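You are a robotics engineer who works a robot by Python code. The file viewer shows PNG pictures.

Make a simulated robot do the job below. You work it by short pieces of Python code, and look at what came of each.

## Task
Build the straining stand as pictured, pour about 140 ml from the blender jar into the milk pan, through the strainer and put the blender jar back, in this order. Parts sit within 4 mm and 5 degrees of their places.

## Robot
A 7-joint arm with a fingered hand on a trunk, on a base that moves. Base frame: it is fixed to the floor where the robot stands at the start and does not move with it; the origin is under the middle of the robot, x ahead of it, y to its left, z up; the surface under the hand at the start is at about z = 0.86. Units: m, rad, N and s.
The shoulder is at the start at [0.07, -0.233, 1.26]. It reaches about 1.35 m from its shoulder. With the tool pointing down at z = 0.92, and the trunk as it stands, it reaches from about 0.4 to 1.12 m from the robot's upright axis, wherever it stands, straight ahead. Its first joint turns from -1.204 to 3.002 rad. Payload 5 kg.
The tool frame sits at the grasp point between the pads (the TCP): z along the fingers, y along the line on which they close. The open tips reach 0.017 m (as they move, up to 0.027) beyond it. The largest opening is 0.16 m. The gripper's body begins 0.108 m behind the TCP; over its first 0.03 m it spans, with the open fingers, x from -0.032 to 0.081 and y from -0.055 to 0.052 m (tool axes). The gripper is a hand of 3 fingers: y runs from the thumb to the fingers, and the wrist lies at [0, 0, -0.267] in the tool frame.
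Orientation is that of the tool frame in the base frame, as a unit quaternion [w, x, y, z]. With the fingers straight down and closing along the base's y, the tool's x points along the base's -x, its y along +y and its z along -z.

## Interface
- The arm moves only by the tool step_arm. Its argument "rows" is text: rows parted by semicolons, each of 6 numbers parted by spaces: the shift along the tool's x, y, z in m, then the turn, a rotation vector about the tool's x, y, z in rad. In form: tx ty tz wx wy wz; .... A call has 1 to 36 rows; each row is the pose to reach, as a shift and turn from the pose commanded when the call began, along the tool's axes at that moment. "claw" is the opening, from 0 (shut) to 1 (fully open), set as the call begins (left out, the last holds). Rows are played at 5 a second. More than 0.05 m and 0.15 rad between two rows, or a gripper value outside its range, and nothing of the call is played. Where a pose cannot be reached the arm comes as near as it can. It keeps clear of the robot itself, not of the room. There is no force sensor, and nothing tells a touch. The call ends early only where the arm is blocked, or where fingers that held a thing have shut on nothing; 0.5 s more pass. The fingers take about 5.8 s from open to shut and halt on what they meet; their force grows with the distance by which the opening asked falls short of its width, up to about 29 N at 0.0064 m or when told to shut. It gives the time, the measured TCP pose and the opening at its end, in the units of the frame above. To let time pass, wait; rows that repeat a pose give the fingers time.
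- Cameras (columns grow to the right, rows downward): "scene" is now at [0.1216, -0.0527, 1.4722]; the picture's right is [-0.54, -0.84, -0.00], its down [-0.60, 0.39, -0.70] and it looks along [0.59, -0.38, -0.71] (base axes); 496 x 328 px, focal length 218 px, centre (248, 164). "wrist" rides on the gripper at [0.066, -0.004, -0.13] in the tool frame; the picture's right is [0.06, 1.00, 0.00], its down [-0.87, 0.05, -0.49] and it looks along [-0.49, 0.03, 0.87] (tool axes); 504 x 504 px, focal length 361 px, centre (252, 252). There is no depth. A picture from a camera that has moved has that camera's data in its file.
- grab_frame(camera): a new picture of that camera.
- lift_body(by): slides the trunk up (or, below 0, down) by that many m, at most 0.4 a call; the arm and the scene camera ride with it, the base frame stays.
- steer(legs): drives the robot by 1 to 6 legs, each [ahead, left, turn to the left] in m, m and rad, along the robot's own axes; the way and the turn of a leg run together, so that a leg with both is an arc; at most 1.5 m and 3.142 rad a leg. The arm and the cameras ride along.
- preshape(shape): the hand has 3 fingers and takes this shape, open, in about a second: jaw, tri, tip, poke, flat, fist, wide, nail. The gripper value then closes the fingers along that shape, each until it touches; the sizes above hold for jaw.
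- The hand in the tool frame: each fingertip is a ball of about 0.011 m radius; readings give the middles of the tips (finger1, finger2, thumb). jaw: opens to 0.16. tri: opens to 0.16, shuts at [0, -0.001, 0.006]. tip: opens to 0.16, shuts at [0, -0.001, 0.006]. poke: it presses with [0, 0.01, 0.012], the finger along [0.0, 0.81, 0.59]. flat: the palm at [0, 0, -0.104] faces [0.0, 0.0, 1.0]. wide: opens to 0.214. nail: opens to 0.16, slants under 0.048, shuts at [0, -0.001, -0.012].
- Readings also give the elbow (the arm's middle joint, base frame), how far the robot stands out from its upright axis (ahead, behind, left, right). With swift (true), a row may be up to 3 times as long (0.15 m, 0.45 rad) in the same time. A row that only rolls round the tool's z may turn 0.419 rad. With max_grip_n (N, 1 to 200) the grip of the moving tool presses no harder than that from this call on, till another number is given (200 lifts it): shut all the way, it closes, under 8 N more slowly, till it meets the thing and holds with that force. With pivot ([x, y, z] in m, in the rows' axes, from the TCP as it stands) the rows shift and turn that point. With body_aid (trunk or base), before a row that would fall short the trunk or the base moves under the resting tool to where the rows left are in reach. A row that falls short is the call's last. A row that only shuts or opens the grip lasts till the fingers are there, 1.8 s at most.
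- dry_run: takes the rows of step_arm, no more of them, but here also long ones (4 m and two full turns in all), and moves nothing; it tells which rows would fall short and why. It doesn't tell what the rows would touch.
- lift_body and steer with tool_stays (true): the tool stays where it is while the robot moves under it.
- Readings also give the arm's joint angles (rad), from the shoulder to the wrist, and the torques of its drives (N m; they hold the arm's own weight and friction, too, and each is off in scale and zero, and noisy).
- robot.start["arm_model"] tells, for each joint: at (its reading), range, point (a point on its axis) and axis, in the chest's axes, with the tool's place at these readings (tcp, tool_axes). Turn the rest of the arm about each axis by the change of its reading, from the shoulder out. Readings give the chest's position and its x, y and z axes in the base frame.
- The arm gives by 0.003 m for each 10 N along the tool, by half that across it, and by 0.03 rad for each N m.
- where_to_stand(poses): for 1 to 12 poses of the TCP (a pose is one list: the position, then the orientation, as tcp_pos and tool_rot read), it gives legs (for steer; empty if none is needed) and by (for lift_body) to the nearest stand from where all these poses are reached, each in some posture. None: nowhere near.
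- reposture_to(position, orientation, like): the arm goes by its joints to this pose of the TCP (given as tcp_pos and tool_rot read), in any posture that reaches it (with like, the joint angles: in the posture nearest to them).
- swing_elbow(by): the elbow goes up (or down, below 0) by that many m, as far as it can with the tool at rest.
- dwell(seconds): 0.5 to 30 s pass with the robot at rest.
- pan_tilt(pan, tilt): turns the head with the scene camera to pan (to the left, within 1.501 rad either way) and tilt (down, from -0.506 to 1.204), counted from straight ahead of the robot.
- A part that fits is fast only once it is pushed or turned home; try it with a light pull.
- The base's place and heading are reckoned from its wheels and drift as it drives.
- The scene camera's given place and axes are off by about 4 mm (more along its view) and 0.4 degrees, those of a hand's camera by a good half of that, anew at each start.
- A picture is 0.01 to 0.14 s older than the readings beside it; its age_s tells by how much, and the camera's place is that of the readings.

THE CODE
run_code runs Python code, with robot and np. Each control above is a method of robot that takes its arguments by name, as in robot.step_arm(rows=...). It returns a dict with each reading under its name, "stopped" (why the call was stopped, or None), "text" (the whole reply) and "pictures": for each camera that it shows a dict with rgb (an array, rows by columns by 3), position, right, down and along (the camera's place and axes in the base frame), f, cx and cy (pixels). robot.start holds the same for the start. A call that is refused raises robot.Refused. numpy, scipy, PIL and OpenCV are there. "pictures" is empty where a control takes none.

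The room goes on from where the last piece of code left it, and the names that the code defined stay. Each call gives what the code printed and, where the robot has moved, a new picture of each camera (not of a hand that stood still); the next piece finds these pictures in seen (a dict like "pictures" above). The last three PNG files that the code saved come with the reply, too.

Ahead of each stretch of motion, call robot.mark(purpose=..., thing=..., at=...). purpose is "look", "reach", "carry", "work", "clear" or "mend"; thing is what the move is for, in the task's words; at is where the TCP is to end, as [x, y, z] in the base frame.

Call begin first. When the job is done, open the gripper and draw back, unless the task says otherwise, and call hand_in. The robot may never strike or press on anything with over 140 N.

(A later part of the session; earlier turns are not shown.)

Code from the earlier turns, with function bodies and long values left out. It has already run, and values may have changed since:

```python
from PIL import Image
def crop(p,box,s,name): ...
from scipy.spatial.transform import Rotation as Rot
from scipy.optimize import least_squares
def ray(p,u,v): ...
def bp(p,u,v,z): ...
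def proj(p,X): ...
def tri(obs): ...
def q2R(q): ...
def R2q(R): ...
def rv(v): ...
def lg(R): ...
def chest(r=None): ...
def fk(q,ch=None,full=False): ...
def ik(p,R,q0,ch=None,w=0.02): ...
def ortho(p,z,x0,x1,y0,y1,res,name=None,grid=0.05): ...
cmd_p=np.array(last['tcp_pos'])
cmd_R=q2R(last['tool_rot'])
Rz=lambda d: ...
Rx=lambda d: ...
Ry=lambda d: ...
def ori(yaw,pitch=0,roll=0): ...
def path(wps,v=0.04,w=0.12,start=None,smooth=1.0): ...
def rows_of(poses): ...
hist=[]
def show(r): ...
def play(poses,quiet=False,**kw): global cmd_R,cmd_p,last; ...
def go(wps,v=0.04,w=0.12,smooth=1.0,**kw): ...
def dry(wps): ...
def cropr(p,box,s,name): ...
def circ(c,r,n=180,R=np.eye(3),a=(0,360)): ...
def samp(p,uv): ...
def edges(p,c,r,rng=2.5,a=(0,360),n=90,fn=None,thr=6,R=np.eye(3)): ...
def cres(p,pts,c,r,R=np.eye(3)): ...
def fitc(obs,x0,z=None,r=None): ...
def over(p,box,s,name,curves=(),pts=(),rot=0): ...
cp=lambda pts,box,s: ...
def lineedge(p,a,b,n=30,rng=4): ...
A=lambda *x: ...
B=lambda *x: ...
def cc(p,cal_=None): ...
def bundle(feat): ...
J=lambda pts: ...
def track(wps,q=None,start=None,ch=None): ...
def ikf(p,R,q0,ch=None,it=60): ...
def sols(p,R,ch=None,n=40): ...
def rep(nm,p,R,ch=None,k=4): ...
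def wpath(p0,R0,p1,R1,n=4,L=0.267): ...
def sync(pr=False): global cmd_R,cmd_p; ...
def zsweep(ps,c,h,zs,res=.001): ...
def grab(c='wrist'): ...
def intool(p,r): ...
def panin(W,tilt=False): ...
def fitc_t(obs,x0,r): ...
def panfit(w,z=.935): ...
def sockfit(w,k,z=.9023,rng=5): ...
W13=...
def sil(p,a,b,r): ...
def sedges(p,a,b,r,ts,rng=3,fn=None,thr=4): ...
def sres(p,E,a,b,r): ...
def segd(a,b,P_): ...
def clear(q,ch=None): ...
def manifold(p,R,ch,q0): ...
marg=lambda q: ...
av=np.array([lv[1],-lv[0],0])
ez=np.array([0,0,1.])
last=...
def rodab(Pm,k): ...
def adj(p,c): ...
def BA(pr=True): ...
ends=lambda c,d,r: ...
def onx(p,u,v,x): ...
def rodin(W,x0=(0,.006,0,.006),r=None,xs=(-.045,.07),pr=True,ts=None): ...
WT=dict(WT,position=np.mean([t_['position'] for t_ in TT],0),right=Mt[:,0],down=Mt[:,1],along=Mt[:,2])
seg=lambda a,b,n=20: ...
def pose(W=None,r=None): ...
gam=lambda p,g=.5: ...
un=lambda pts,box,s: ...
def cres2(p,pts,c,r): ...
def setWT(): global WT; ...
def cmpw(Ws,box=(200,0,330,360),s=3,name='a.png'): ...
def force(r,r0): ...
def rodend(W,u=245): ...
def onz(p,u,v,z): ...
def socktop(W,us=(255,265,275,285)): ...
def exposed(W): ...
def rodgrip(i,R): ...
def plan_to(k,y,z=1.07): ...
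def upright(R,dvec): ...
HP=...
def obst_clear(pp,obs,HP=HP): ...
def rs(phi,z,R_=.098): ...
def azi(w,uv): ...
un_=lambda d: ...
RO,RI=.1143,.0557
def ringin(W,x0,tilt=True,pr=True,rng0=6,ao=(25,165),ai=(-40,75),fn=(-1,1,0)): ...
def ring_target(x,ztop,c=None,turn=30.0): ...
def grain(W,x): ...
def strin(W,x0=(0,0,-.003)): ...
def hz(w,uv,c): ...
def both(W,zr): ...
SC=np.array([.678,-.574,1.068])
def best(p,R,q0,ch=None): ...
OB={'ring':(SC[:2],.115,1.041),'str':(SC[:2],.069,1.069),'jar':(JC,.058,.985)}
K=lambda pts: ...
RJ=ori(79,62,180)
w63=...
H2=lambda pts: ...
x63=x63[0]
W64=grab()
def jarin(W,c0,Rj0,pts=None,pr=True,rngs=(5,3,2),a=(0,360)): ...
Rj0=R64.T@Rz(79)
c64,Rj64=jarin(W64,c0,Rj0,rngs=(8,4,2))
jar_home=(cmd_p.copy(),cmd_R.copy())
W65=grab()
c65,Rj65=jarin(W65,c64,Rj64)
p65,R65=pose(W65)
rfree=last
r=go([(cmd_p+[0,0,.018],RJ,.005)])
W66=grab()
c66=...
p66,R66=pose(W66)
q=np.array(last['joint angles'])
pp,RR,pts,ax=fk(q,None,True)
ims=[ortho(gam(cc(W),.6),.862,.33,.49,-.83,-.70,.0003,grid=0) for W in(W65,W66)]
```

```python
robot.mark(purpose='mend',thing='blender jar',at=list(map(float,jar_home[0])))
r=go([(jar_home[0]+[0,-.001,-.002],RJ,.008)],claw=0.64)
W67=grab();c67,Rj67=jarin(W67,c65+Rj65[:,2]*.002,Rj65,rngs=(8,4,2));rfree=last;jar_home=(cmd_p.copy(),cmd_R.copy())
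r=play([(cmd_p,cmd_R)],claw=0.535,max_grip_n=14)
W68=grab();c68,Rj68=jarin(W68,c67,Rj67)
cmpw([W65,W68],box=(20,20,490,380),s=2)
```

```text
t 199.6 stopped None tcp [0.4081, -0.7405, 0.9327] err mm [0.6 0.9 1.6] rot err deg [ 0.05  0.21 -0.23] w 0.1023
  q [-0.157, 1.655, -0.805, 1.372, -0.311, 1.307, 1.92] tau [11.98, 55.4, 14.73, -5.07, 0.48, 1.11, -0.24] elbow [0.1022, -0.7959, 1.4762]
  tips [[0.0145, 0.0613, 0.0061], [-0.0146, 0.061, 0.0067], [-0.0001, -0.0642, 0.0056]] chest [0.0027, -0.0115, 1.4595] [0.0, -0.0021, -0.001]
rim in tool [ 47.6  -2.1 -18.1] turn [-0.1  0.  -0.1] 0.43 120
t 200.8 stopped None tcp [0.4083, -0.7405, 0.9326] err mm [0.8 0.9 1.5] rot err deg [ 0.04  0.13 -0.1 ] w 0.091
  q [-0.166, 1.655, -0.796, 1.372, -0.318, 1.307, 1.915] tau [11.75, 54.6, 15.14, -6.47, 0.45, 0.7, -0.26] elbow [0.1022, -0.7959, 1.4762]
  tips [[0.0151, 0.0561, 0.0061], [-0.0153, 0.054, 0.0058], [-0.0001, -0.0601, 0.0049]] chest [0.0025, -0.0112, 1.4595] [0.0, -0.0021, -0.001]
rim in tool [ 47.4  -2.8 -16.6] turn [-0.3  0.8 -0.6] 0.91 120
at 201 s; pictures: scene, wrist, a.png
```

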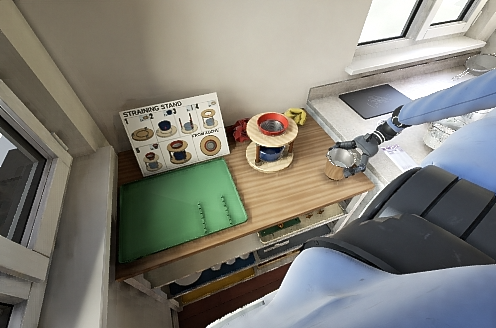

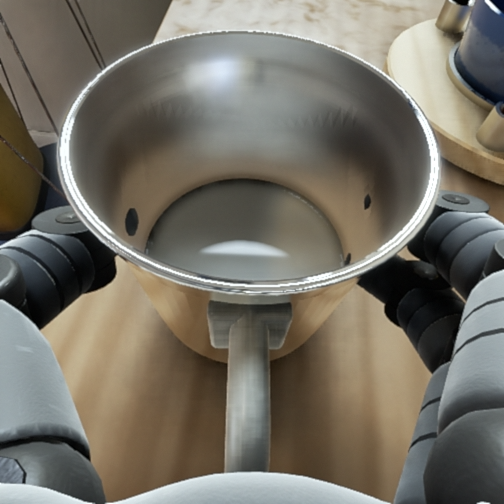

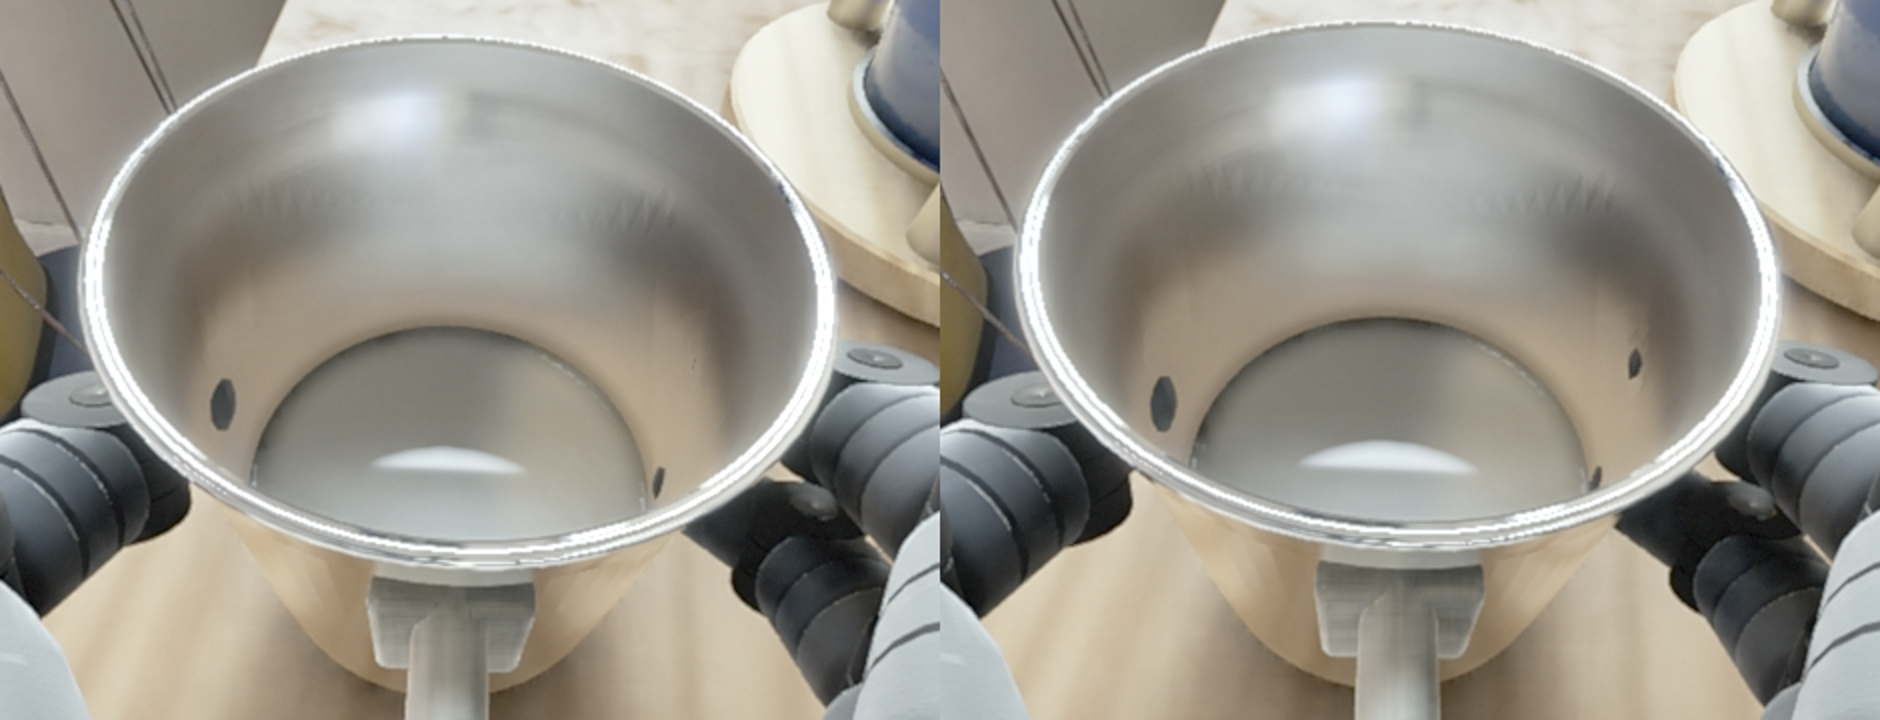

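```python
r=play([(cmd_p+[0,0,.001],cmd_R)]*2,claw=0.51,max_grip_n=22)
W69=grab();c69,Rj69=jarin(W69,c68,Rj68);print(force(r,rfree))
cmpw([W68,W69],box=(20,20,490,380),s=2)
```

```text
t 201.4 stopped None tcp [0.4081, -0.7405, 0.9327] err mm [0.6 0.9 0.6] rot err deg [ 0.04  0.13 -0.1 ] w 0.0907
  q [-0.157, 1.656, -0.806, 1.374, -0.311, 1.307, 1.92] tau [11.78, 56.16, 16.24, -6.1, 0.44, 1.22, -0.36] elbow [0.097, -0.7925, 1.4764]
  tips [[0.0151, 0.0561, 0.0061], [-0.0153, 0.054, 0.0058], [-0.0001, -0.0601, 0.0049]] chest [0.0027, -0.0115, 1.4595] [0.0, -0.0021, -0.001]
rim in tool [ 47.2  -2.8 -16.9] turn [0.1 0.2 0.1] 0.74 120
[ 0.4  1.5 -1.2]
at 201 s; pictures: scene, wrist, a.png
```

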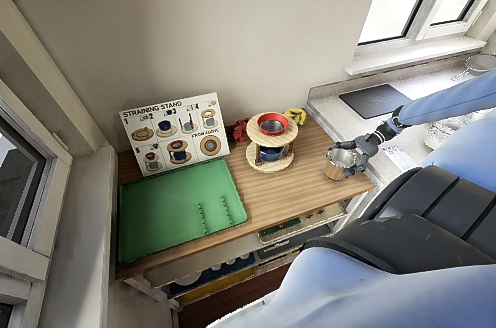

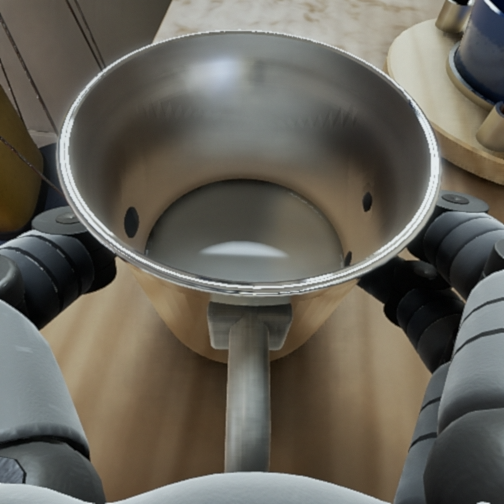

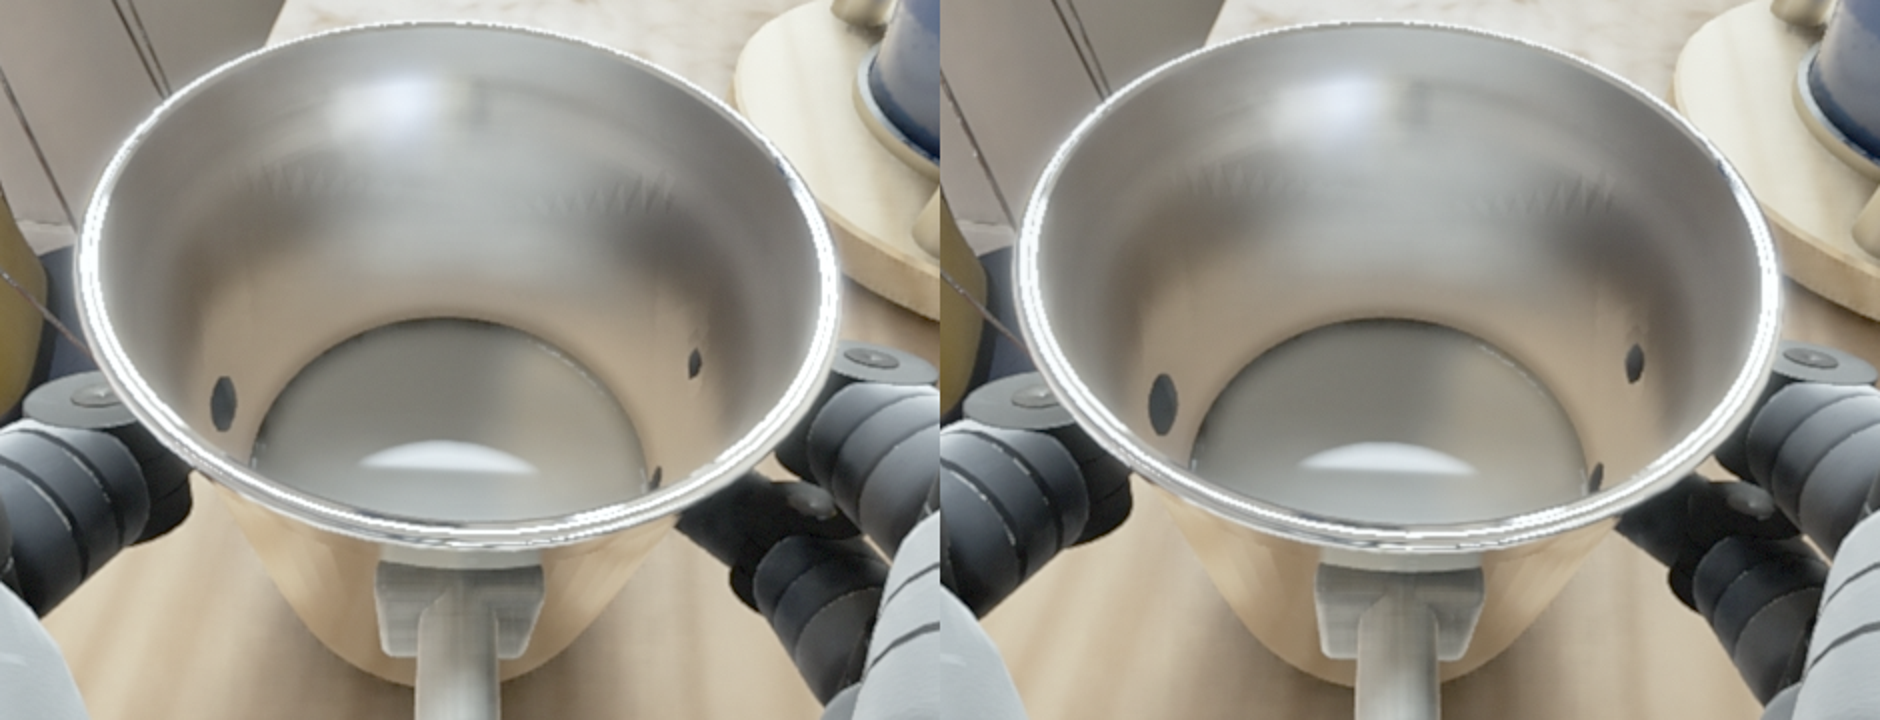

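```python
robot.mark(purpose='carry',thing='blender jar',at=[.72,-.61,1.14])
r=play([(cmd_p+[0,0,z],cmd_R) for z in(0,0,0,.0005,.002,.005,.009,.013,.015)],claw=0.48,max_grip_n=200)
W70=grab();c70,Rj70=jarin(W70,c69,Rj69,rngs=(10,6,3,2));print(force(r,rfree))
cmpw([W69,W70],box=(20,20,490,380),s=2)
```

```text
t 203.7 stopped None tcp [0.4082, -0.7399, 0.9483] err mm [0.7 1.5 1.2] rot err deg [ 0.04  0.13 -0.1 ] w 0.09
  q [-0.058, 1.684, -0.911, 1.403, -0.257, 1.309, 1.969] tau [12.32, 58.55, 17.28, -5.0, 0.68, 2.03, -0.2] elbow [0.0973, -0.7939, 1.4911]
  tips [[0.0146, 0.0553, 0.0053], [-0.0153, 0.054, 0.0058], [0.0, -0.0593, 0.0053]] chest [0.0038, -0.011, 1.4593] [0.0, -0.0021, -0.001]
rim in tool [ 47.   -2.6 -17.1] turn [0.  0.3 0. ] 1.0 120
[ 0.3  0.6 -4.6]
at 204 s; pictures: scene, wrist, a.png
```

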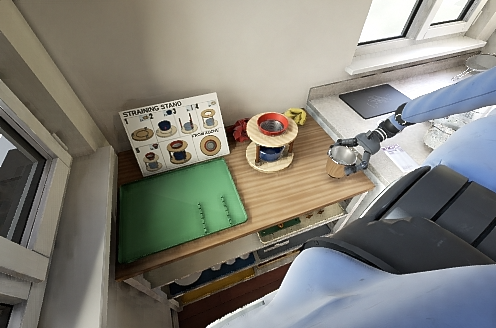

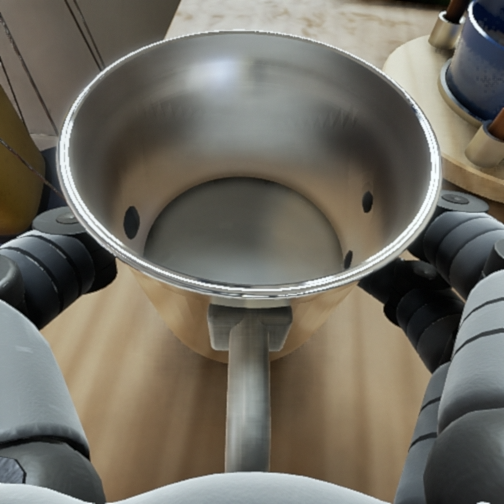

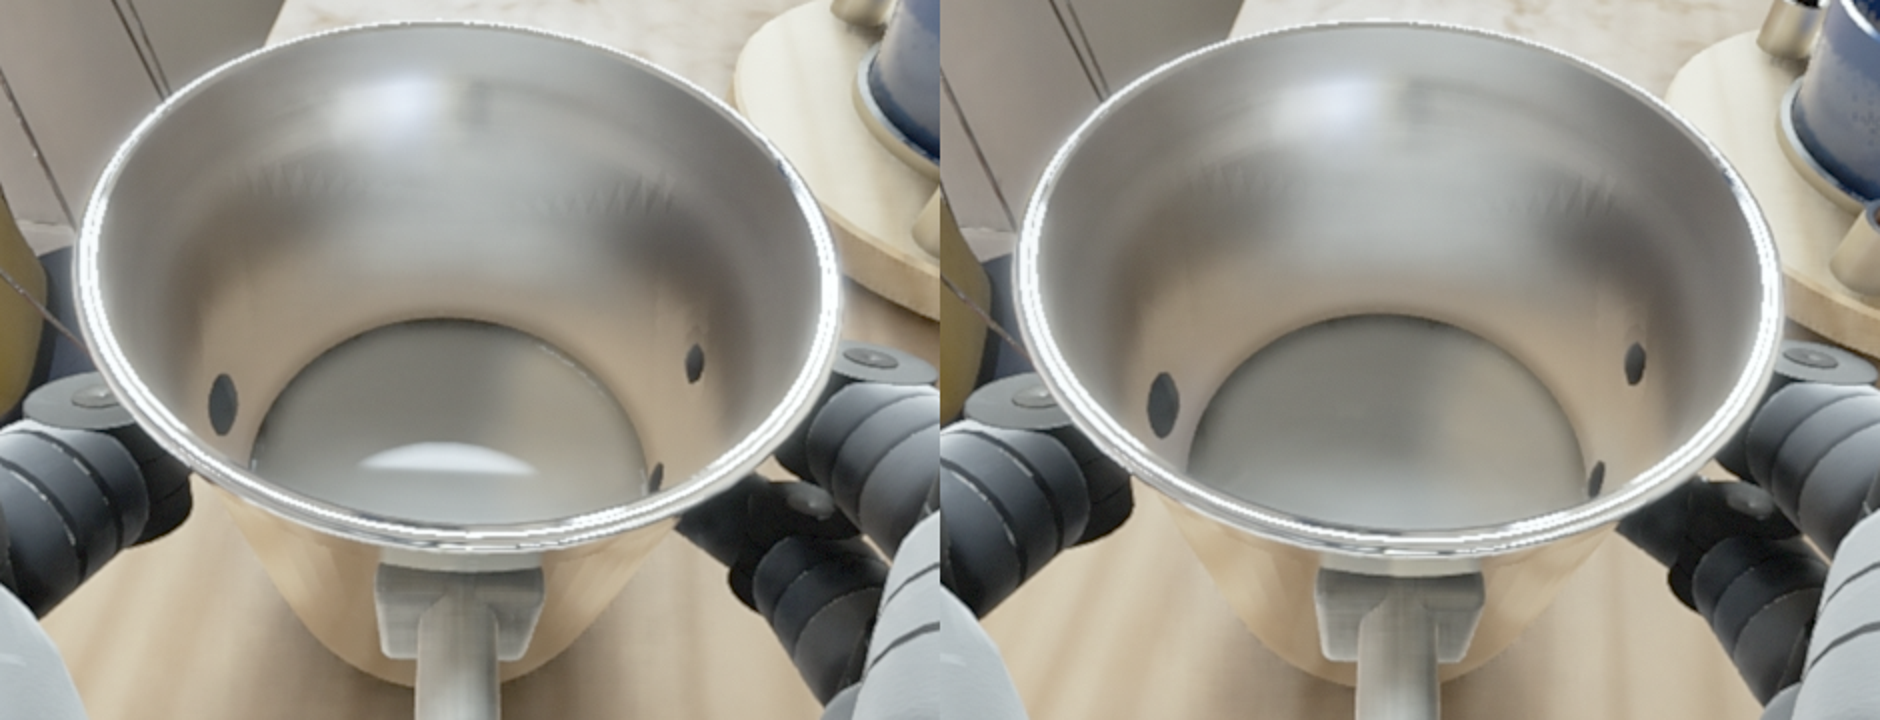

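```python
def jarfit_all():
    obs=[]
    for W,c,Rj in((W64,c64,Rj0),(W66,c66,Rj0),(W67,c67,Rj0)):
        p=dict(WT,rgb=W['rgb']);E=edges(p,c-Rj[:,2]*.073,.047,4,a=(-85,85),n=60,R=Rj,thr=2);obs.append((p,E,c,Rj))
        s=least_squares(lambda y:cres(p,E,c-Rj[:,2]*y[0],y[1],Rj),[.073,.047],loss='soft_l1',x_scale=1e-3,diff_step=1e-3);print('depth,r',s.x,np.median(abs(s.fun)).round(2))
jarfit_all()
RT_,SL,HF=.0542,.098,.116
def vol_plane(n,d0,HF=HF):
    "volume in ml under plane n.x<=d0; jar frame, origin at the rim's centre"
    h=(np.arange(300)+.5)/300*HF;rr=RT_-SL*h;s=max(np.hypot(n[0],n[1]),1e-6);t=np.clip((d0+n[2]*h)/s/rr,-1,1)
    return float((rr**2*(np.pi-np.arccos(t)+t*np.sqrt(1-t*t))).sum()*HF/300*1e6)
def vtilt(th,HF=HF,head=0):
    n=np.array([0,-np.sin(np.radians(th)),np.cos(np.radians(th))]);return vol_plane(n,n@[0,RT_,0]+head,HF)
for hf in(.118,.114,.108):
    V0=vol_plane(ez,-.073,hf);print(hf,round(V0),[(th,round(V0-vtilt(th,hf))) for th in range(56,78,2)])
cj,Rj=c70.copy(),Rot.from_matrix([Rj70,Rj0@Ry(1.0)]).mean().as_matrix()
lipT=cj+Rj@[0,.056,0]
def pour_pose(th,lip,yaw=55):
    R=Rz(yaw)@Rx(-th)@Rj.T;return np.array(lip)-R@lipT,R
JPts=np.vstack([cj+circ([0,0,-h],rr,16)@Rj.T for h,rr in((0,.057),(.03,.053),(.06,.05),(.09,.047),(.12,.044))]+[cj+np.array([[-.107,0,-.05],[-.08,0,-.09]])@Rj.T])
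TH=np.array([[x_,y_,z_] for x_ in(-.015,.015) for y_,z_ in((-.072,.012),(-.078,-.015),(-.09,-.045),(-.085,-.07),(-.06,-.104),(-.057,-.167))])
az=np.r_[un_(145),0]
def lip_at(th): return np.r_[SC[:2],0]-az*np.interp(th,[0,30,55,90],[.075,.045,.018,.015])+ez*np.interp(th,[0,30,55,65,75],[1.205,1.17,1.132,1.122,1.114])
for th in(0,15,30,45,55,60,65,70,75):
    pp=pour_pose(th,lip_at(th));print(th,pp[0].round(3),obst_clear([pp],OB,JPts),obst_clear([pp],OB,np.vstack([TH,HP])))
over(gam(w63,.8),(130,60,380,380),4,'a.png',[circ([*x63[:2],x63[2]-h],RT_+.0018-SL*h,90) for h in(.04,.07,.10,.119)])
```

```text
depth,r [0.0725 0.0472] 0.26
depth,r [0.0718 0.0472] 0.26
depth,r [0.0729 0.0473] 0.44
0.118 283 [(56, 7), (58, 37), (60, 65), (62, 92), (64, 117), (66, 142), (68, 164), (70, 186), (72, 205), (74, 223), (76, 240)]
0.114 262 [(56, 5), (58, 33), (60, 59), (62, 84), (64, 108), (66, 131), (68, 152), (70, 171), (72, 190), (74, 206), (76, 222)]
0.108 225 [(56, -3), (58, 22), (60, 46), (62, 68), (64, 90), (66, 110), (68, 128), (70, 146), (72, 162), (74, 177), (76, 190)]
0 [ 0.783 -0.656  1.155] {'ring': 0.044, 'str': 0.024, 'jar': 0.302} {'ring': 0.096, 'str': 0.068, 'jar': 0.29}
15 [ 0.78  -0.654  1.155] {'ring': 0.034, 'str': 0.034, 'jar': 0.305} {'ring': 0.077, 'str': 0.049, 'jar': 0.271}
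30 [ 0.773 -0.649  1.156] {'ring': 0.031, 'str': 0.04, 'jar': 0.3} {'ring': 0.063, 'str': 0.035, 'jar': 0.25}
45 [ 0.76  -0.64   1.153] {'ring': 0.031, 'str': 0.036, 'jar': 0.289} {'ring': 0.048, 'str': 0.02, 'jar': 0.221}
55 [ 0.749 -0.632  1.151] {'ring': 0.033, 'str': 0.034, 'jar': 0.279} {'ring': 0.041, 'str': 0.013, 'jar': 0.202}
60 [ 0.748 -0.631  1.153] {'ring': 0.038, 'str': 0.033, 'jar': 0.279} {'ring': 0.038, 'str': 0.01, 'jar': 0.196}
65 [ 0.745 -0.629  1.154] {'ring': 0.044, 'str': 0.033, 'jar': 0.277} {'ring': 0.035, 'str': 0.007, 'jar': 0.191}
70 [ 0.742 -0.627  1.156] {'ring': 0.051, 'str': 0.035, 'jar': 0.275} {'ring': 0.033, 'str': 0.005, 'jar': 0.187}
75 [ 0.739 -0.625  1.157] {'ring': 0.057, 'str': 0.036, 'jar': 0.272} {'ring': 0.032, 'str': 0.004, 'jar': 0.182}
at 204 s; pictures: a.png
```

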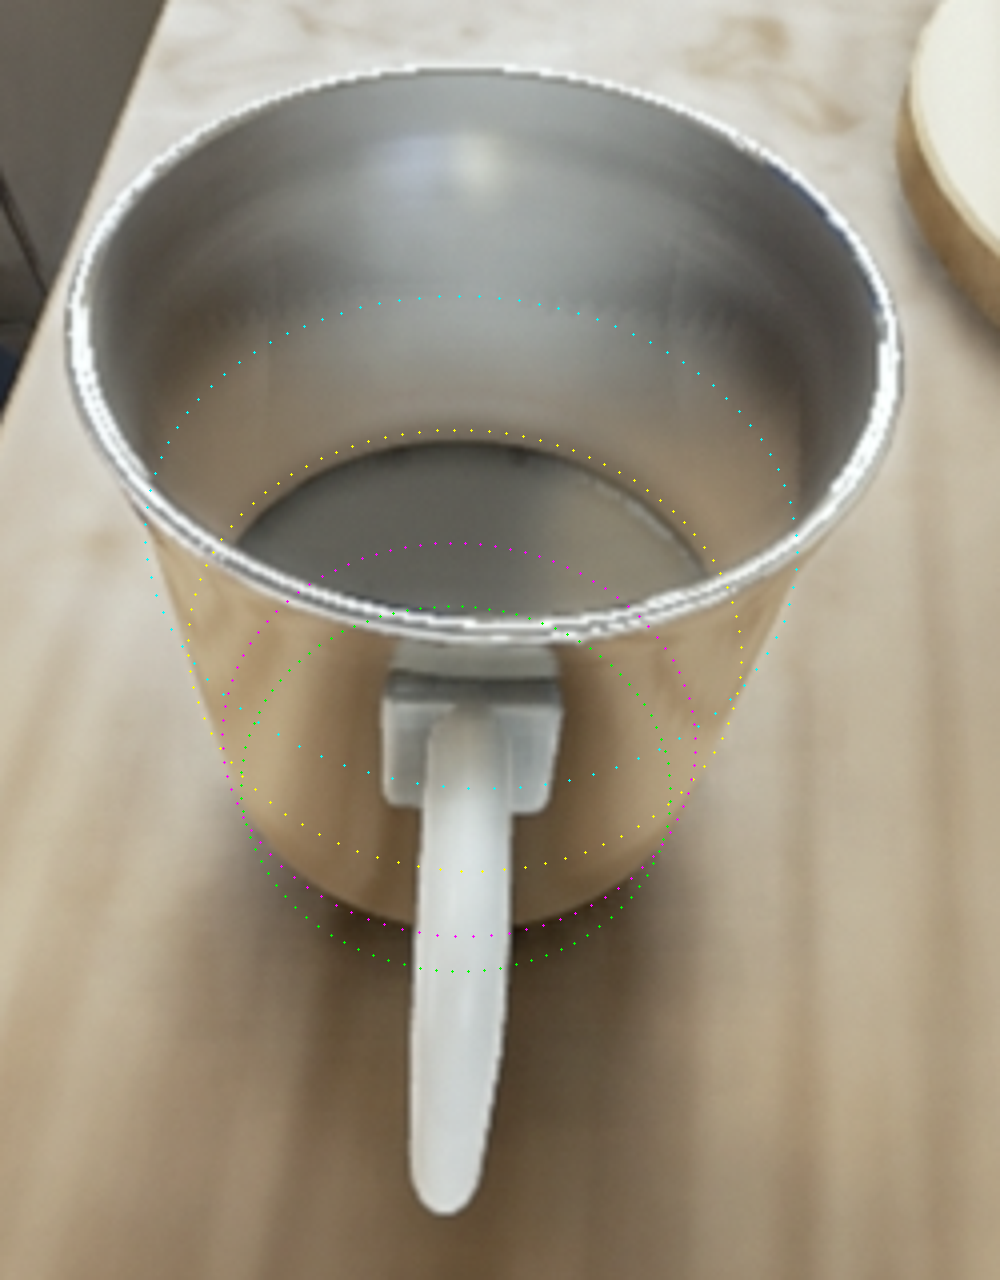

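```python
def lip_at(th): return np.r_[SC[:2],0]-az*np.interp(th,[0,30,50,90],[.075,.045,.016,.014])+ez*np.interp(th,[0,30,50,60,75],[1.205,1.17,1.138,1.130,1.126])
print('wall a',bp(cc(W13),200,409,.862)@av)
Rup=lambda yaw:Rz(yaw)@Rj.T
a=[(cmd_p+[.005,0,.08],Rup(78),.018),([.50,-.74,1.13],Rup(70),.022),([.66,-.715,1.17],Rup(62),.022)]+[(*pour_pose(th,lip_at(th)+[0,0,dz]),.02) for th,dz in((20,.012),(35,.004),(48,0))]
b=[pour_pose(th,lip_at(th)) for th in(60,75)]
pp=path(a,w=.06,smooth=2);print(len(pp),obst_clear(pp,{k:OB[k] for k in('ring','str')},np.vstack([JPts,TH,HP])))
qq=np.array(last['joint angles'])
for w_ in a+b: qq,e=ikf(np.array(w_[0]),w_[1],qq);print(qq.round(2))
d=dry(a+b)
if 'every row' in d['text']:
    r=play(pp);W71=grab();S71=grab('scene');c71,Rj71=jarin(W71,cj,Rj,rngs=(10,6,3,2))
    Image.fromarray(gam(W71,.8)['rgb']).resize((1008,1008),Image.BICUBIC).save('a.png');crop(S71,(225,60,345,180),8,'b.png')
```

```text
wall a 1.0940532220862094
37 {'ring': 0.029, 'str': 0.016}
[ 0.13  1.78 -1.07  1.48 -0.14  1.34  2.13]
[ 0.38  1.83 -1.07  1.53 -0.19  1.27  2.37]
[ 0.19  1.65 -0.52  1.44 -0.56  1.08  2.38]
[ 0.38  1.53 -0.6   1.57 -0.4   0.65  2.32]
[ 0.26  1.62 -0.67  1.68 -0.05  0.53  2.24]
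[ 0.2   1.67 -0.76  1.76  0.21  0.43  2.1 ]
[ 0.18  1.68 -0.81  1.79  0.38  0.36  1.93]
[ 0.16  1.68 -0.86  1.82  0.56  0.31  1.71]
every row is in reach
fingertips at the last pose, as now bent (base frame): [[0.749, -0.617, 1.226], [0.761, -0.643, 1.218], [0.729, -0.613, 1.113]]
t 212.4 stopped None tcp [0.7526, -0.6342, 1.1515] err mm [ 0.9 -0.3  0.3] rot err deg [-0.    0.05  0.06] w 0.0897
  q [0.208, 1.679, -0.757, 1.772, 0.204, 0.414, 2.098] tau [18.33, 50.03, 30.98, -0.88, 3.08, 0.42, -0.19] elbow [0.0933, -0.7941, 1.5009]
  tips [[0.0146, 0.0553, 0.0053], [-0.0148, 0.0526, 0.0064], [0.0, -0.0593, 0.0053]] chest [0.0039, -0.0102, 1.4589] [0.0, -0.0021, -0.001]
rim in tool [ 46.6  -2.5 -17.6] turn [0.3 1.1 0.6] 0.87 120
at 213 s; pictures: scene, wrist, a.png, b.png
```

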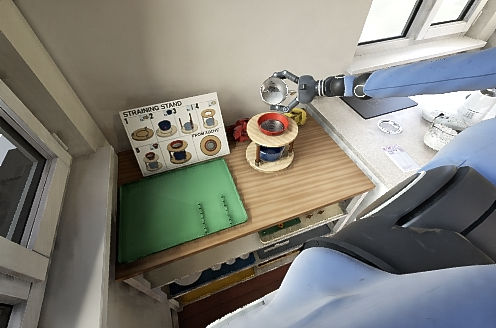

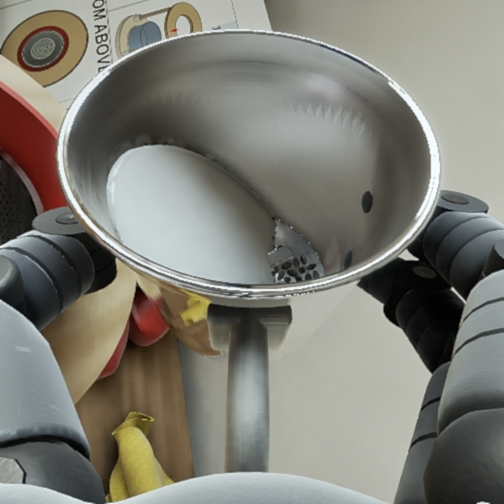

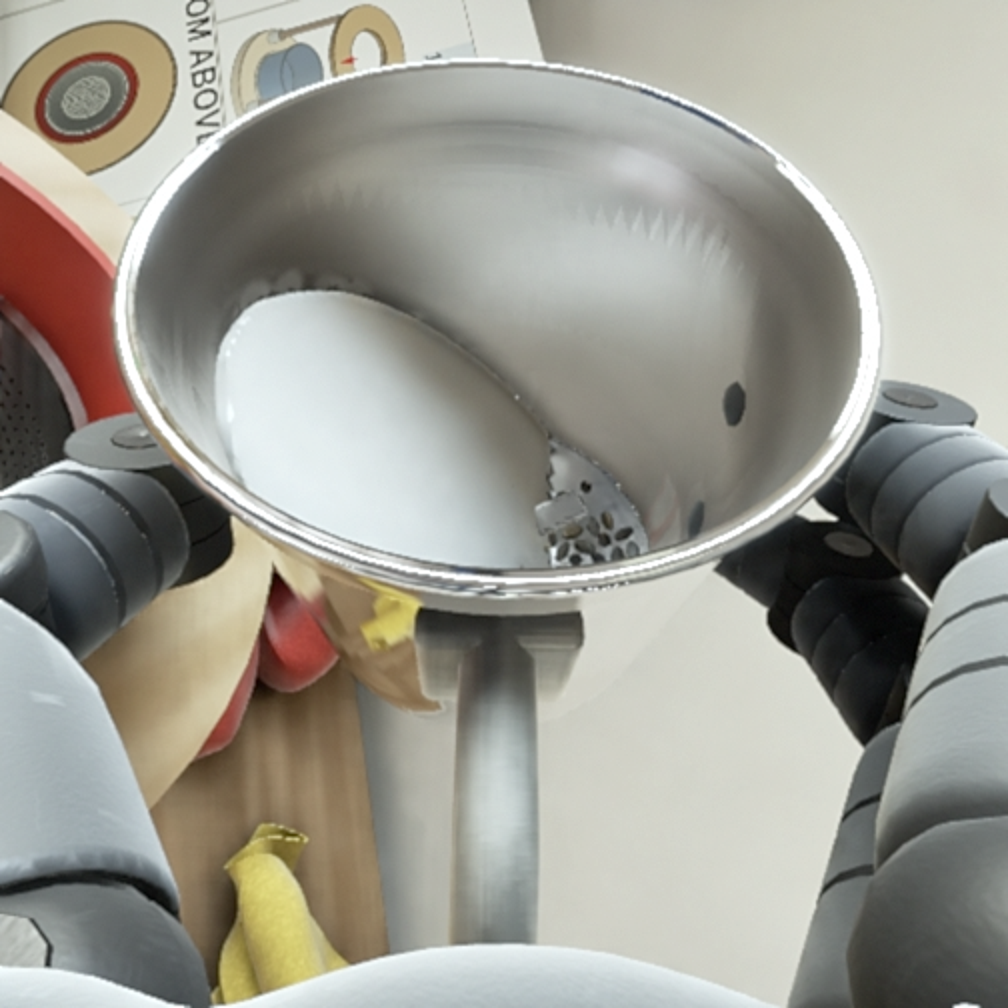

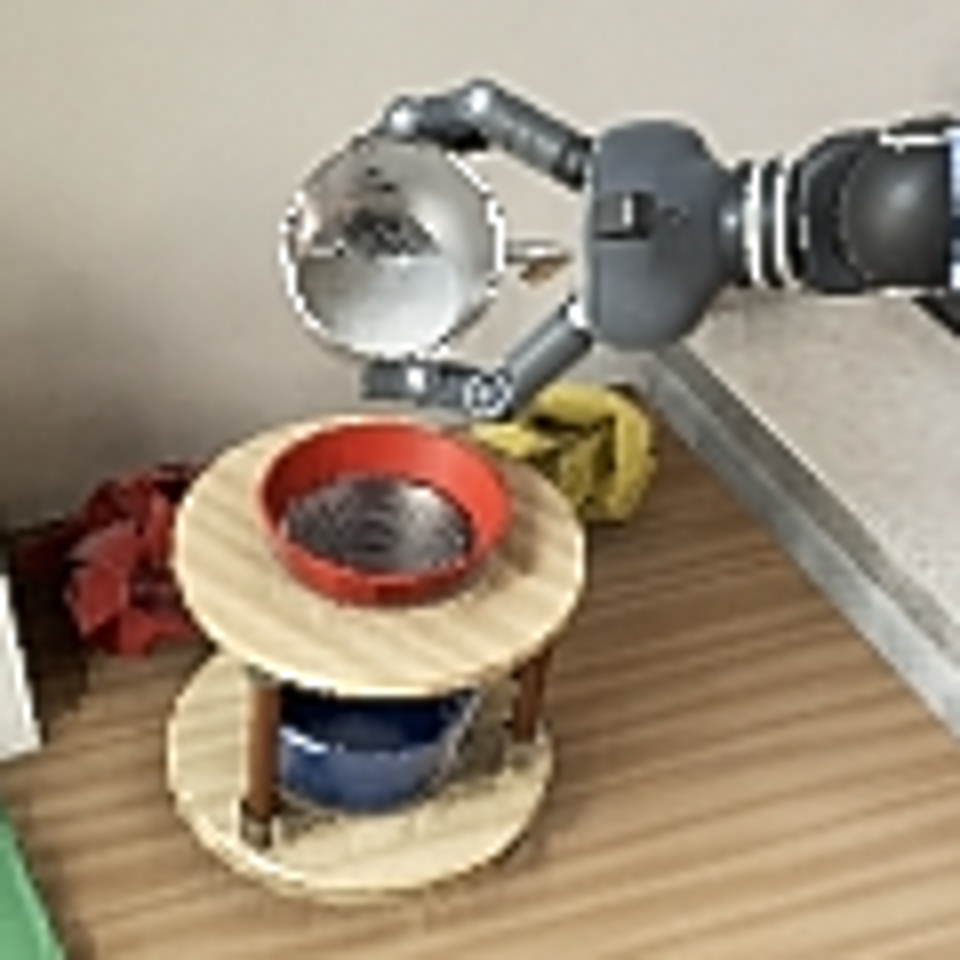

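```python
def cone_hit(uv,c,Rj):
    o=Rj.T@(WT['position']-c);out=[]
    for u,v in uv:
        d=Rj.T@ray(WT,u,v);A_=d[0]**2+d[1]**2-(SL*d[2])**2;r0=RT_+SL*o[2];B_=2*(o[0]*d[0]+o[1]*d[1]-r0*SL*d[2]);C_=o[0]**2+o[1]**2-r0**2
        t_=(-B_+np.sqrt(max(B_*B_-4*A_*C_,0)))/2/A_;out.append(o+t_*d)
    return np.array(out)
cj=c71.copy();Rj=Rot.from_matrix([Rj71,Rj71,Rj]).mean().as_matrix()
fl=cone_hit(H2([(556,438),(590,460),(620,490),(640,522),(649,548)]),cj,Rj);print('floor',fl[:,2])
wl=H2([(243,478),(222,420),(217,375),(228,328),(260,300),(315,290),(370,298),(430,328),(480,365),(520,402),(545,430)])
X=cone_hit(wl,cj,Rj);p_,R_=pose(W71);n=(R_@Rj).T@ez;print('tilt',np.degrees(np.arccos(n[2])),n,'plane',(X@n*1e3).round(1),'lip',np.hypot(*n[:2])*-RT_)
for hf in(.10,.104,.108,.112,.116):print(hf,round(vol_plane(ez,-.0727,hf)),round(vol_plane(n,np.median(X@n),hf)))
def waterline(n,d0,hf,N=180):
    t=np.linspace(0,2*np.pi,N,endpoint=False);k=n[0]*np.cos(t)+n[1]*np.sin(t);z=(d0-k*RT_)/(n[2]+k*SL);rr=RT_+SL*z
    Q=np.stack([rr*np.cos(t),rr*np.sin(t),z],1);return Q[(z<=0)&(z>=-hf)]
HF=-np.median(fl[:,2])
over(gam(dict(WT,rgb=W71['rgb']),.8),(40,100,400,320),4,'a.png',[cj+waterline(n,np.median(X@n),HF)@Rj.T,cj+circ([0,0,-HF],RT_-SL*HF)@Rj.T,cj+circ([0,0,0],RT_)@Rj.T])
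lipT=cj+Rj@[0,.056,0];print('lip',p_+R_@lipT,SC)
over(cc(W71),(0,0,250,504),2,'b.png',[circ(SC,.0685),circ([*SC[:2],1.04],RO)])
```

```text
floor [-0.0975 -0.0979 -0.0976 -0.0963 -0.0948]
tilt 47.55451854874547 [ 0.0083 -0.7379  0.6749] plane [-65.9 -60.4 -57.9 -56.  -55.3 -54.6 -53.4 -53.1 -53.  -52.5 -52.1] lip -0.03999525565675237
0.1 180 159
0.104 203 178
0.108 228 198
0.112 251 218
0.116 275 239
lip [ 0.6935 -0.5857  1.1416] [ 0.678 -0.574  1.068]
at 213 s; pictures: a.png, b.png
```

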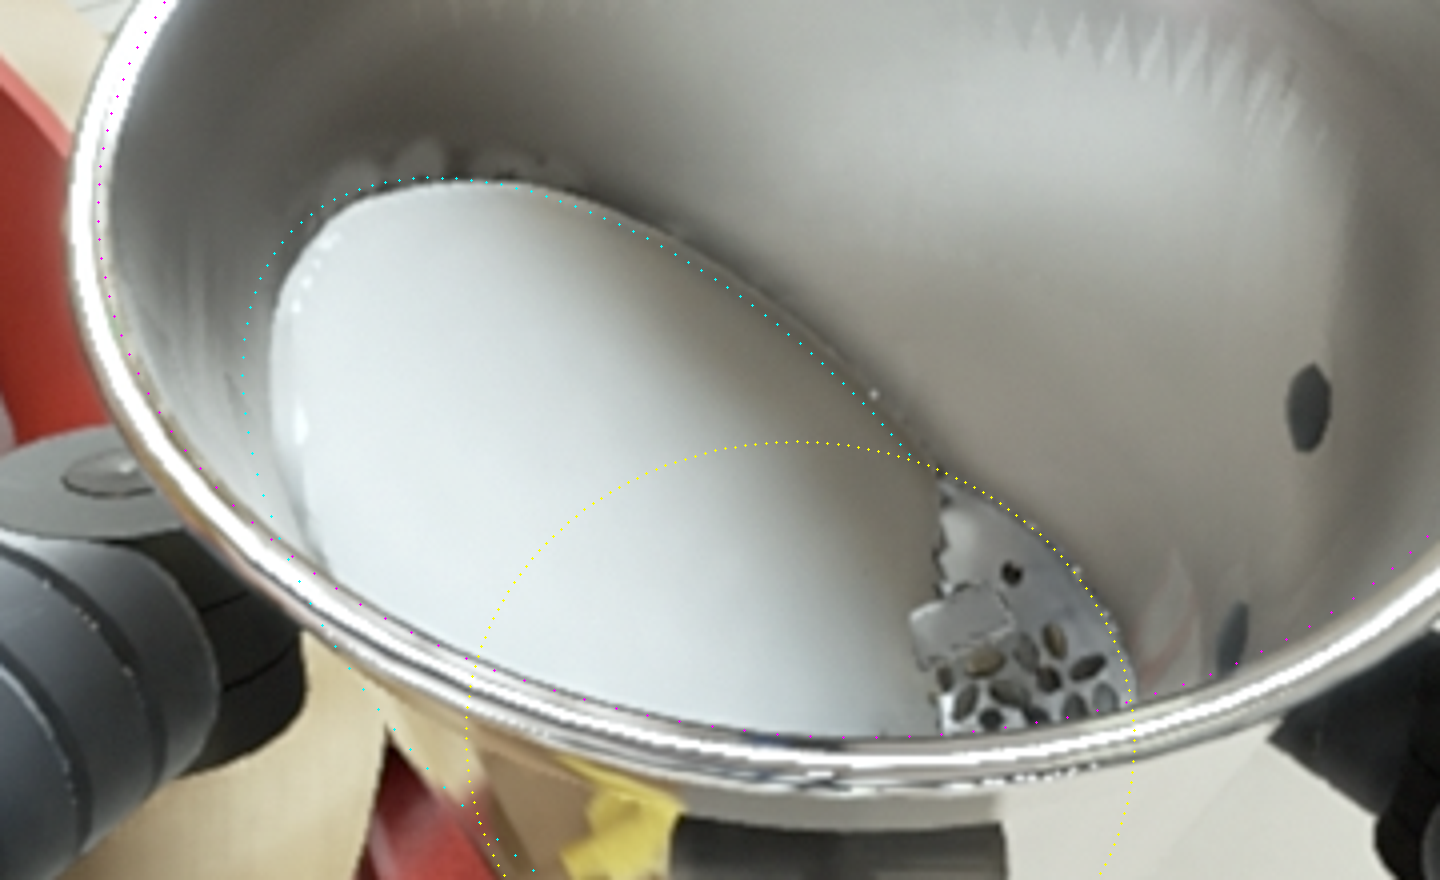

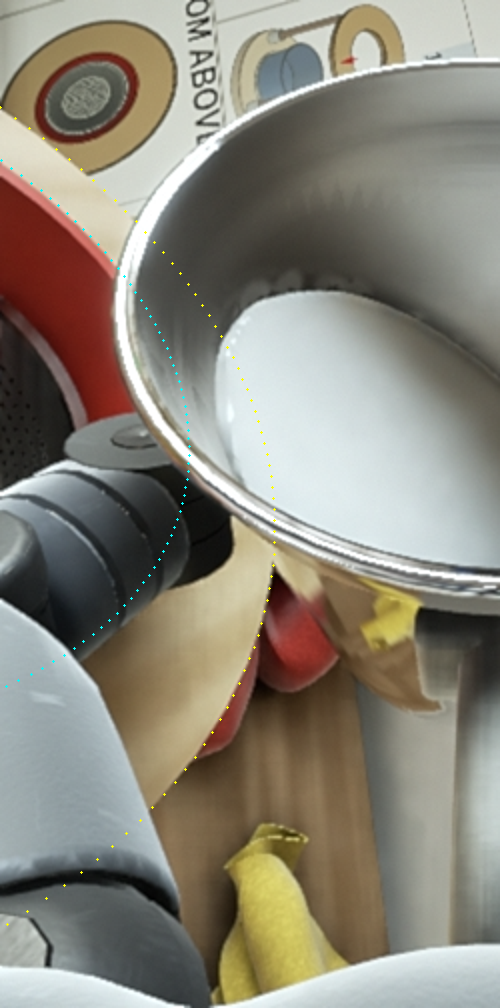

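```python
for hf in (.095,.098,.102,.108,.116):
    V0=vol_plane(np.array([0,0,1.]),-.0727,hf)
    print(hf,round(V0),[(t,round(V0-vtilt(t,hf))) for t in (54,57,60,63,66,69,72,75,78,81)])
    print('   head 1.5mm',[(t,round(V0-vtilt(t,hf,.0015))) for t in (54,57,60,63,66,69,72,75,78,81)])
W=grab('wrist');S=grab('scene')
crop(W,(0,0,504,504),2,'a.png');crop(S,(205,40,365,200),6,'b.png')
```

```text
0.095 147 [(54, -46), (57, -16), (60, 12), (63, 38), (66, 61), (69, 82), (72, 100), (75, 116), (78, 130), (81, 141)]
   head 1.5mm [(54, -60), (57, -29), (60, 0), (63, 26), (66, 50), (69, 72), (72, 91), (75, 109), (78, 123), (81, 135)]
0.098 166 [(54, -41), (57, -9), (60, 21), (63, 49), (66, 73), (69, 96), (72, 115), (75, 133), (78, 147), (81, 159)]
   head 1.5mm [(54, -56), (57, -22), (60, 8), (63, 36), (66, 62), (69, 85), (72, 106), (75, 125), (78, 140), (81, 153)]
0.102 191 [(54, -34), (57, 1), (60, 33), (63, 63), (66, 90), (69, 114), (72, 136), (75, 155), (78, 171), (81, 183)]
   head 1.5mm [(54, -50), (57, -14), (60, 19), (63, 50), (66, 78), (69, 103), (72, 126), (75, 146), (78, 164), (81, 178)]
0.108 228 [(54, -27), (57, 12), (60, 48), (63, 82), (66, 112), (69, 140), (72, 165), (75, 186), (78, 205), (81, 219)]
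   head 1.5mm [(54, -43), (57, -3), (60, 34), (63, 68), (66, 99), (69, 128), (72, 154), (75, 177), (78, 197), (81, 213)]
0.116 275 [(54, -21), (57, 23), (60, 65), (63, 103), (66, 139), (69, 171), (72, 200), (75, 226), (78, 247), (81, 264)]
   head 1.5mm [(54, -38), (57, 7), (60, 49), (63, 88), (66, 125), (69, 158), (72, 189), (75, 215), (78, 239), (81, 258)]
at 216 s; pictures: a.png, b.png
```

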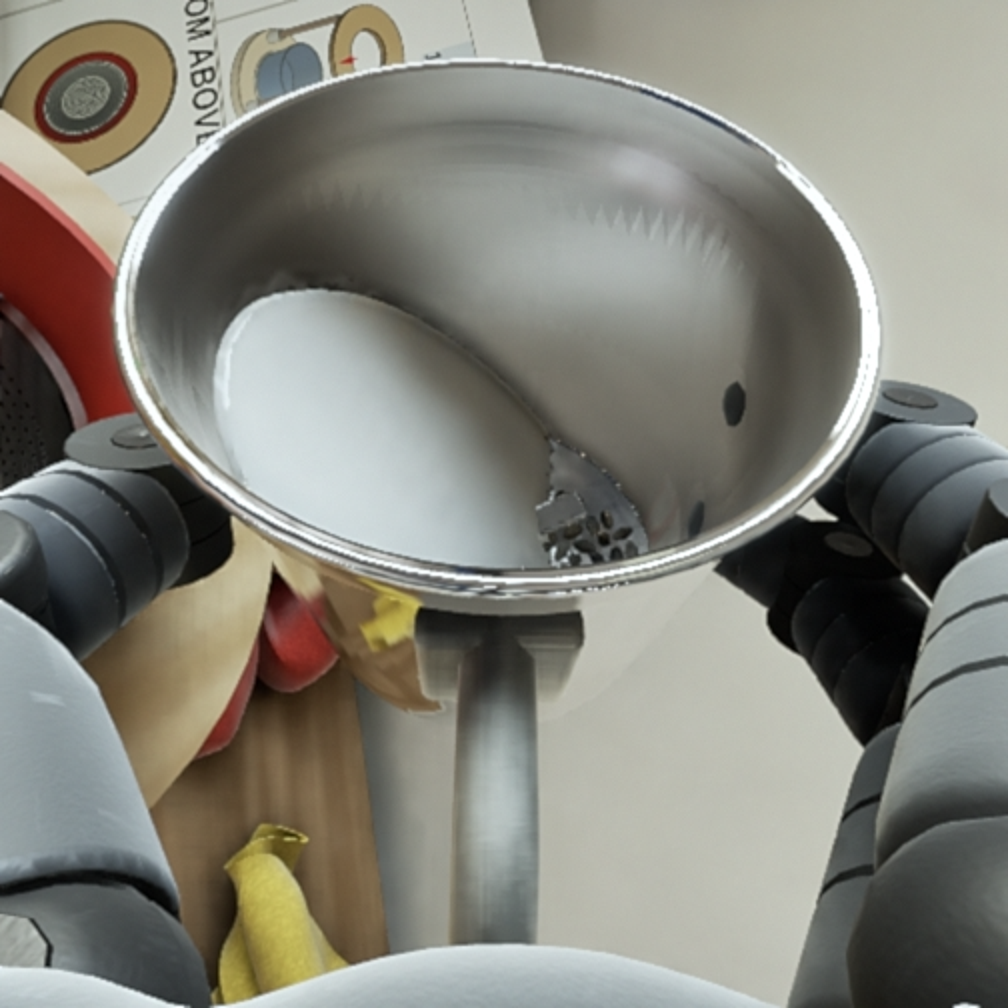

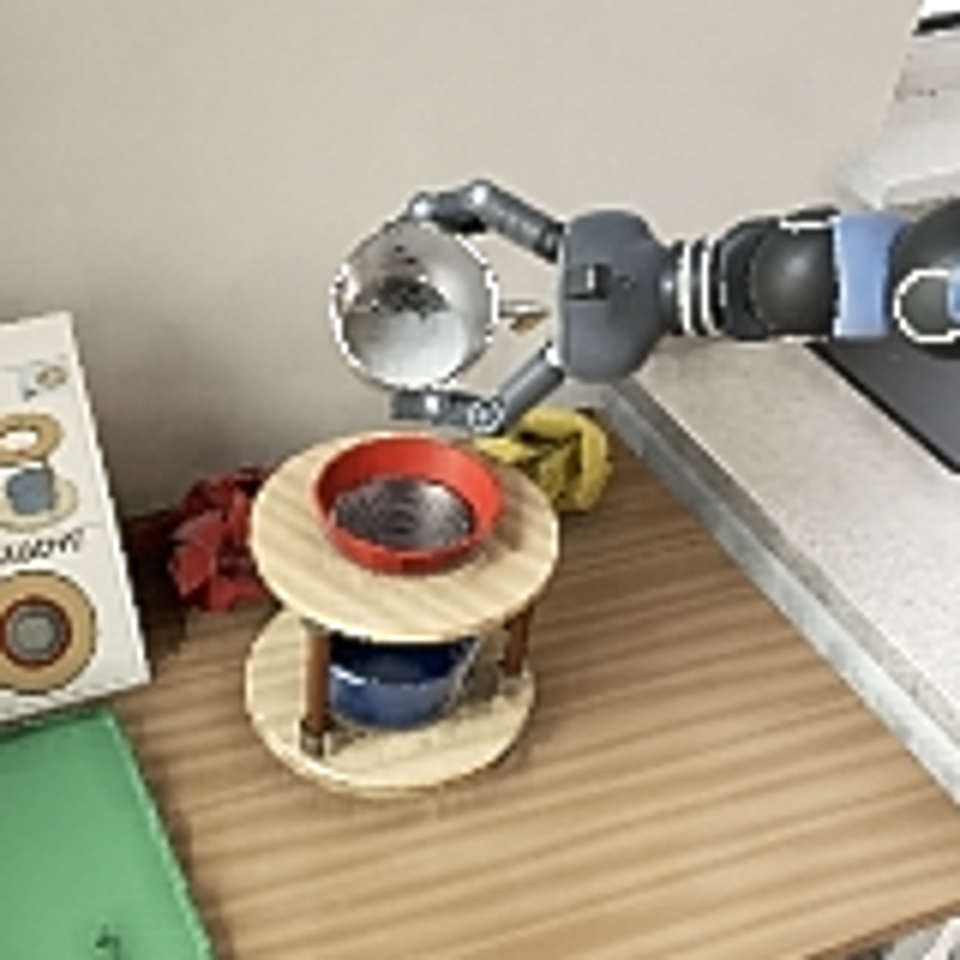

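```python
names=['W62','W63','W64','W65','W66','W67','W68','W69','W70']
ims=[globals()[n]['rgb'] for n in names]
M=np.vstack([np.hstack(ims[i:i+3]) for i in (0,3,6)])
Image.fromarray(M).save('a.png')
for n in names: print(n,cc(globals()[n])['position'],cc(globals()[n])['along'])
for uv in [(735/2,403/2),(697/2,520/2)]:
    d=ray(WT,*uv)
    for y in (0.044,0.046,0.048):
        t=(y-WT['position'][1])/d[1];X=WT['position']+t*d;J=Rj.T@(X-cj);print(uv,X,J,np.hypot(*J[:2]))
```

```text
W62 [ 0.4179 -0.7243  1.2316] [-0.0029 -0.0802 -0.9968]
W63 [ 0.3752 -0.8903  1.1136] [ 0.1312  0.5223 -0.8427]
W64 [ 0.3882 -0.8245  1.0578] [ 0.1305  0.5233 -0.8421]
W65 [ 0.3882 -0.8245  1.0575] [ 0.1305  0.5235 -0.842 ]
W66 [ 0.3883 -0.8234  1.0748] [ 0.1318  0.5221 -0.8427]
W67 [ 0.3875 -0.8248  1.0535] [ 0.1311  0.5242 -0.8416]
W68 [ 0.3877 -0.8247  1.0535] [ 0.1303  0.5237 -0.842 ]
W69 [ 0.3875 -0.8247  1.0536] [ 0.1307  0.5235 -0.842 ]
W70 [ 0.3859 -0.8242  1.0706] [ 0.1324  0.5233 -0.8418]
(367.5, 201.5) [ 0.0197  0.044  -0.0042] [-0.0012 -0.0465 -0.03  ] 0.04647695168637699
(367.5, 201.5) [0.0177 0.046  0.0013] [ 0.0027 -0.0485 -0.0344] 0.048545992201261136
(367.5, 201.5) [0.0156 0.048  0.0069] [ 0.0065 -0.0505 -0.0389] 0.05090255620600873
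(348.5, 260.0) [-0.0101  0.044   0.0022] [-0.0099 -0.0464 -0.0593] 0.047474390307532324
(348.5, 260.0) [-0.0134  0.046   0.008 ] [-0.0064 -0.0484 -0.0649] 0.0488662302654161
(348.5, 260.0) [-0.0167  0.048   0.0137] [-0.0029 -0.0505 -0.0706] 0.05054032875839817
at 216 s; pictures: a.png
```

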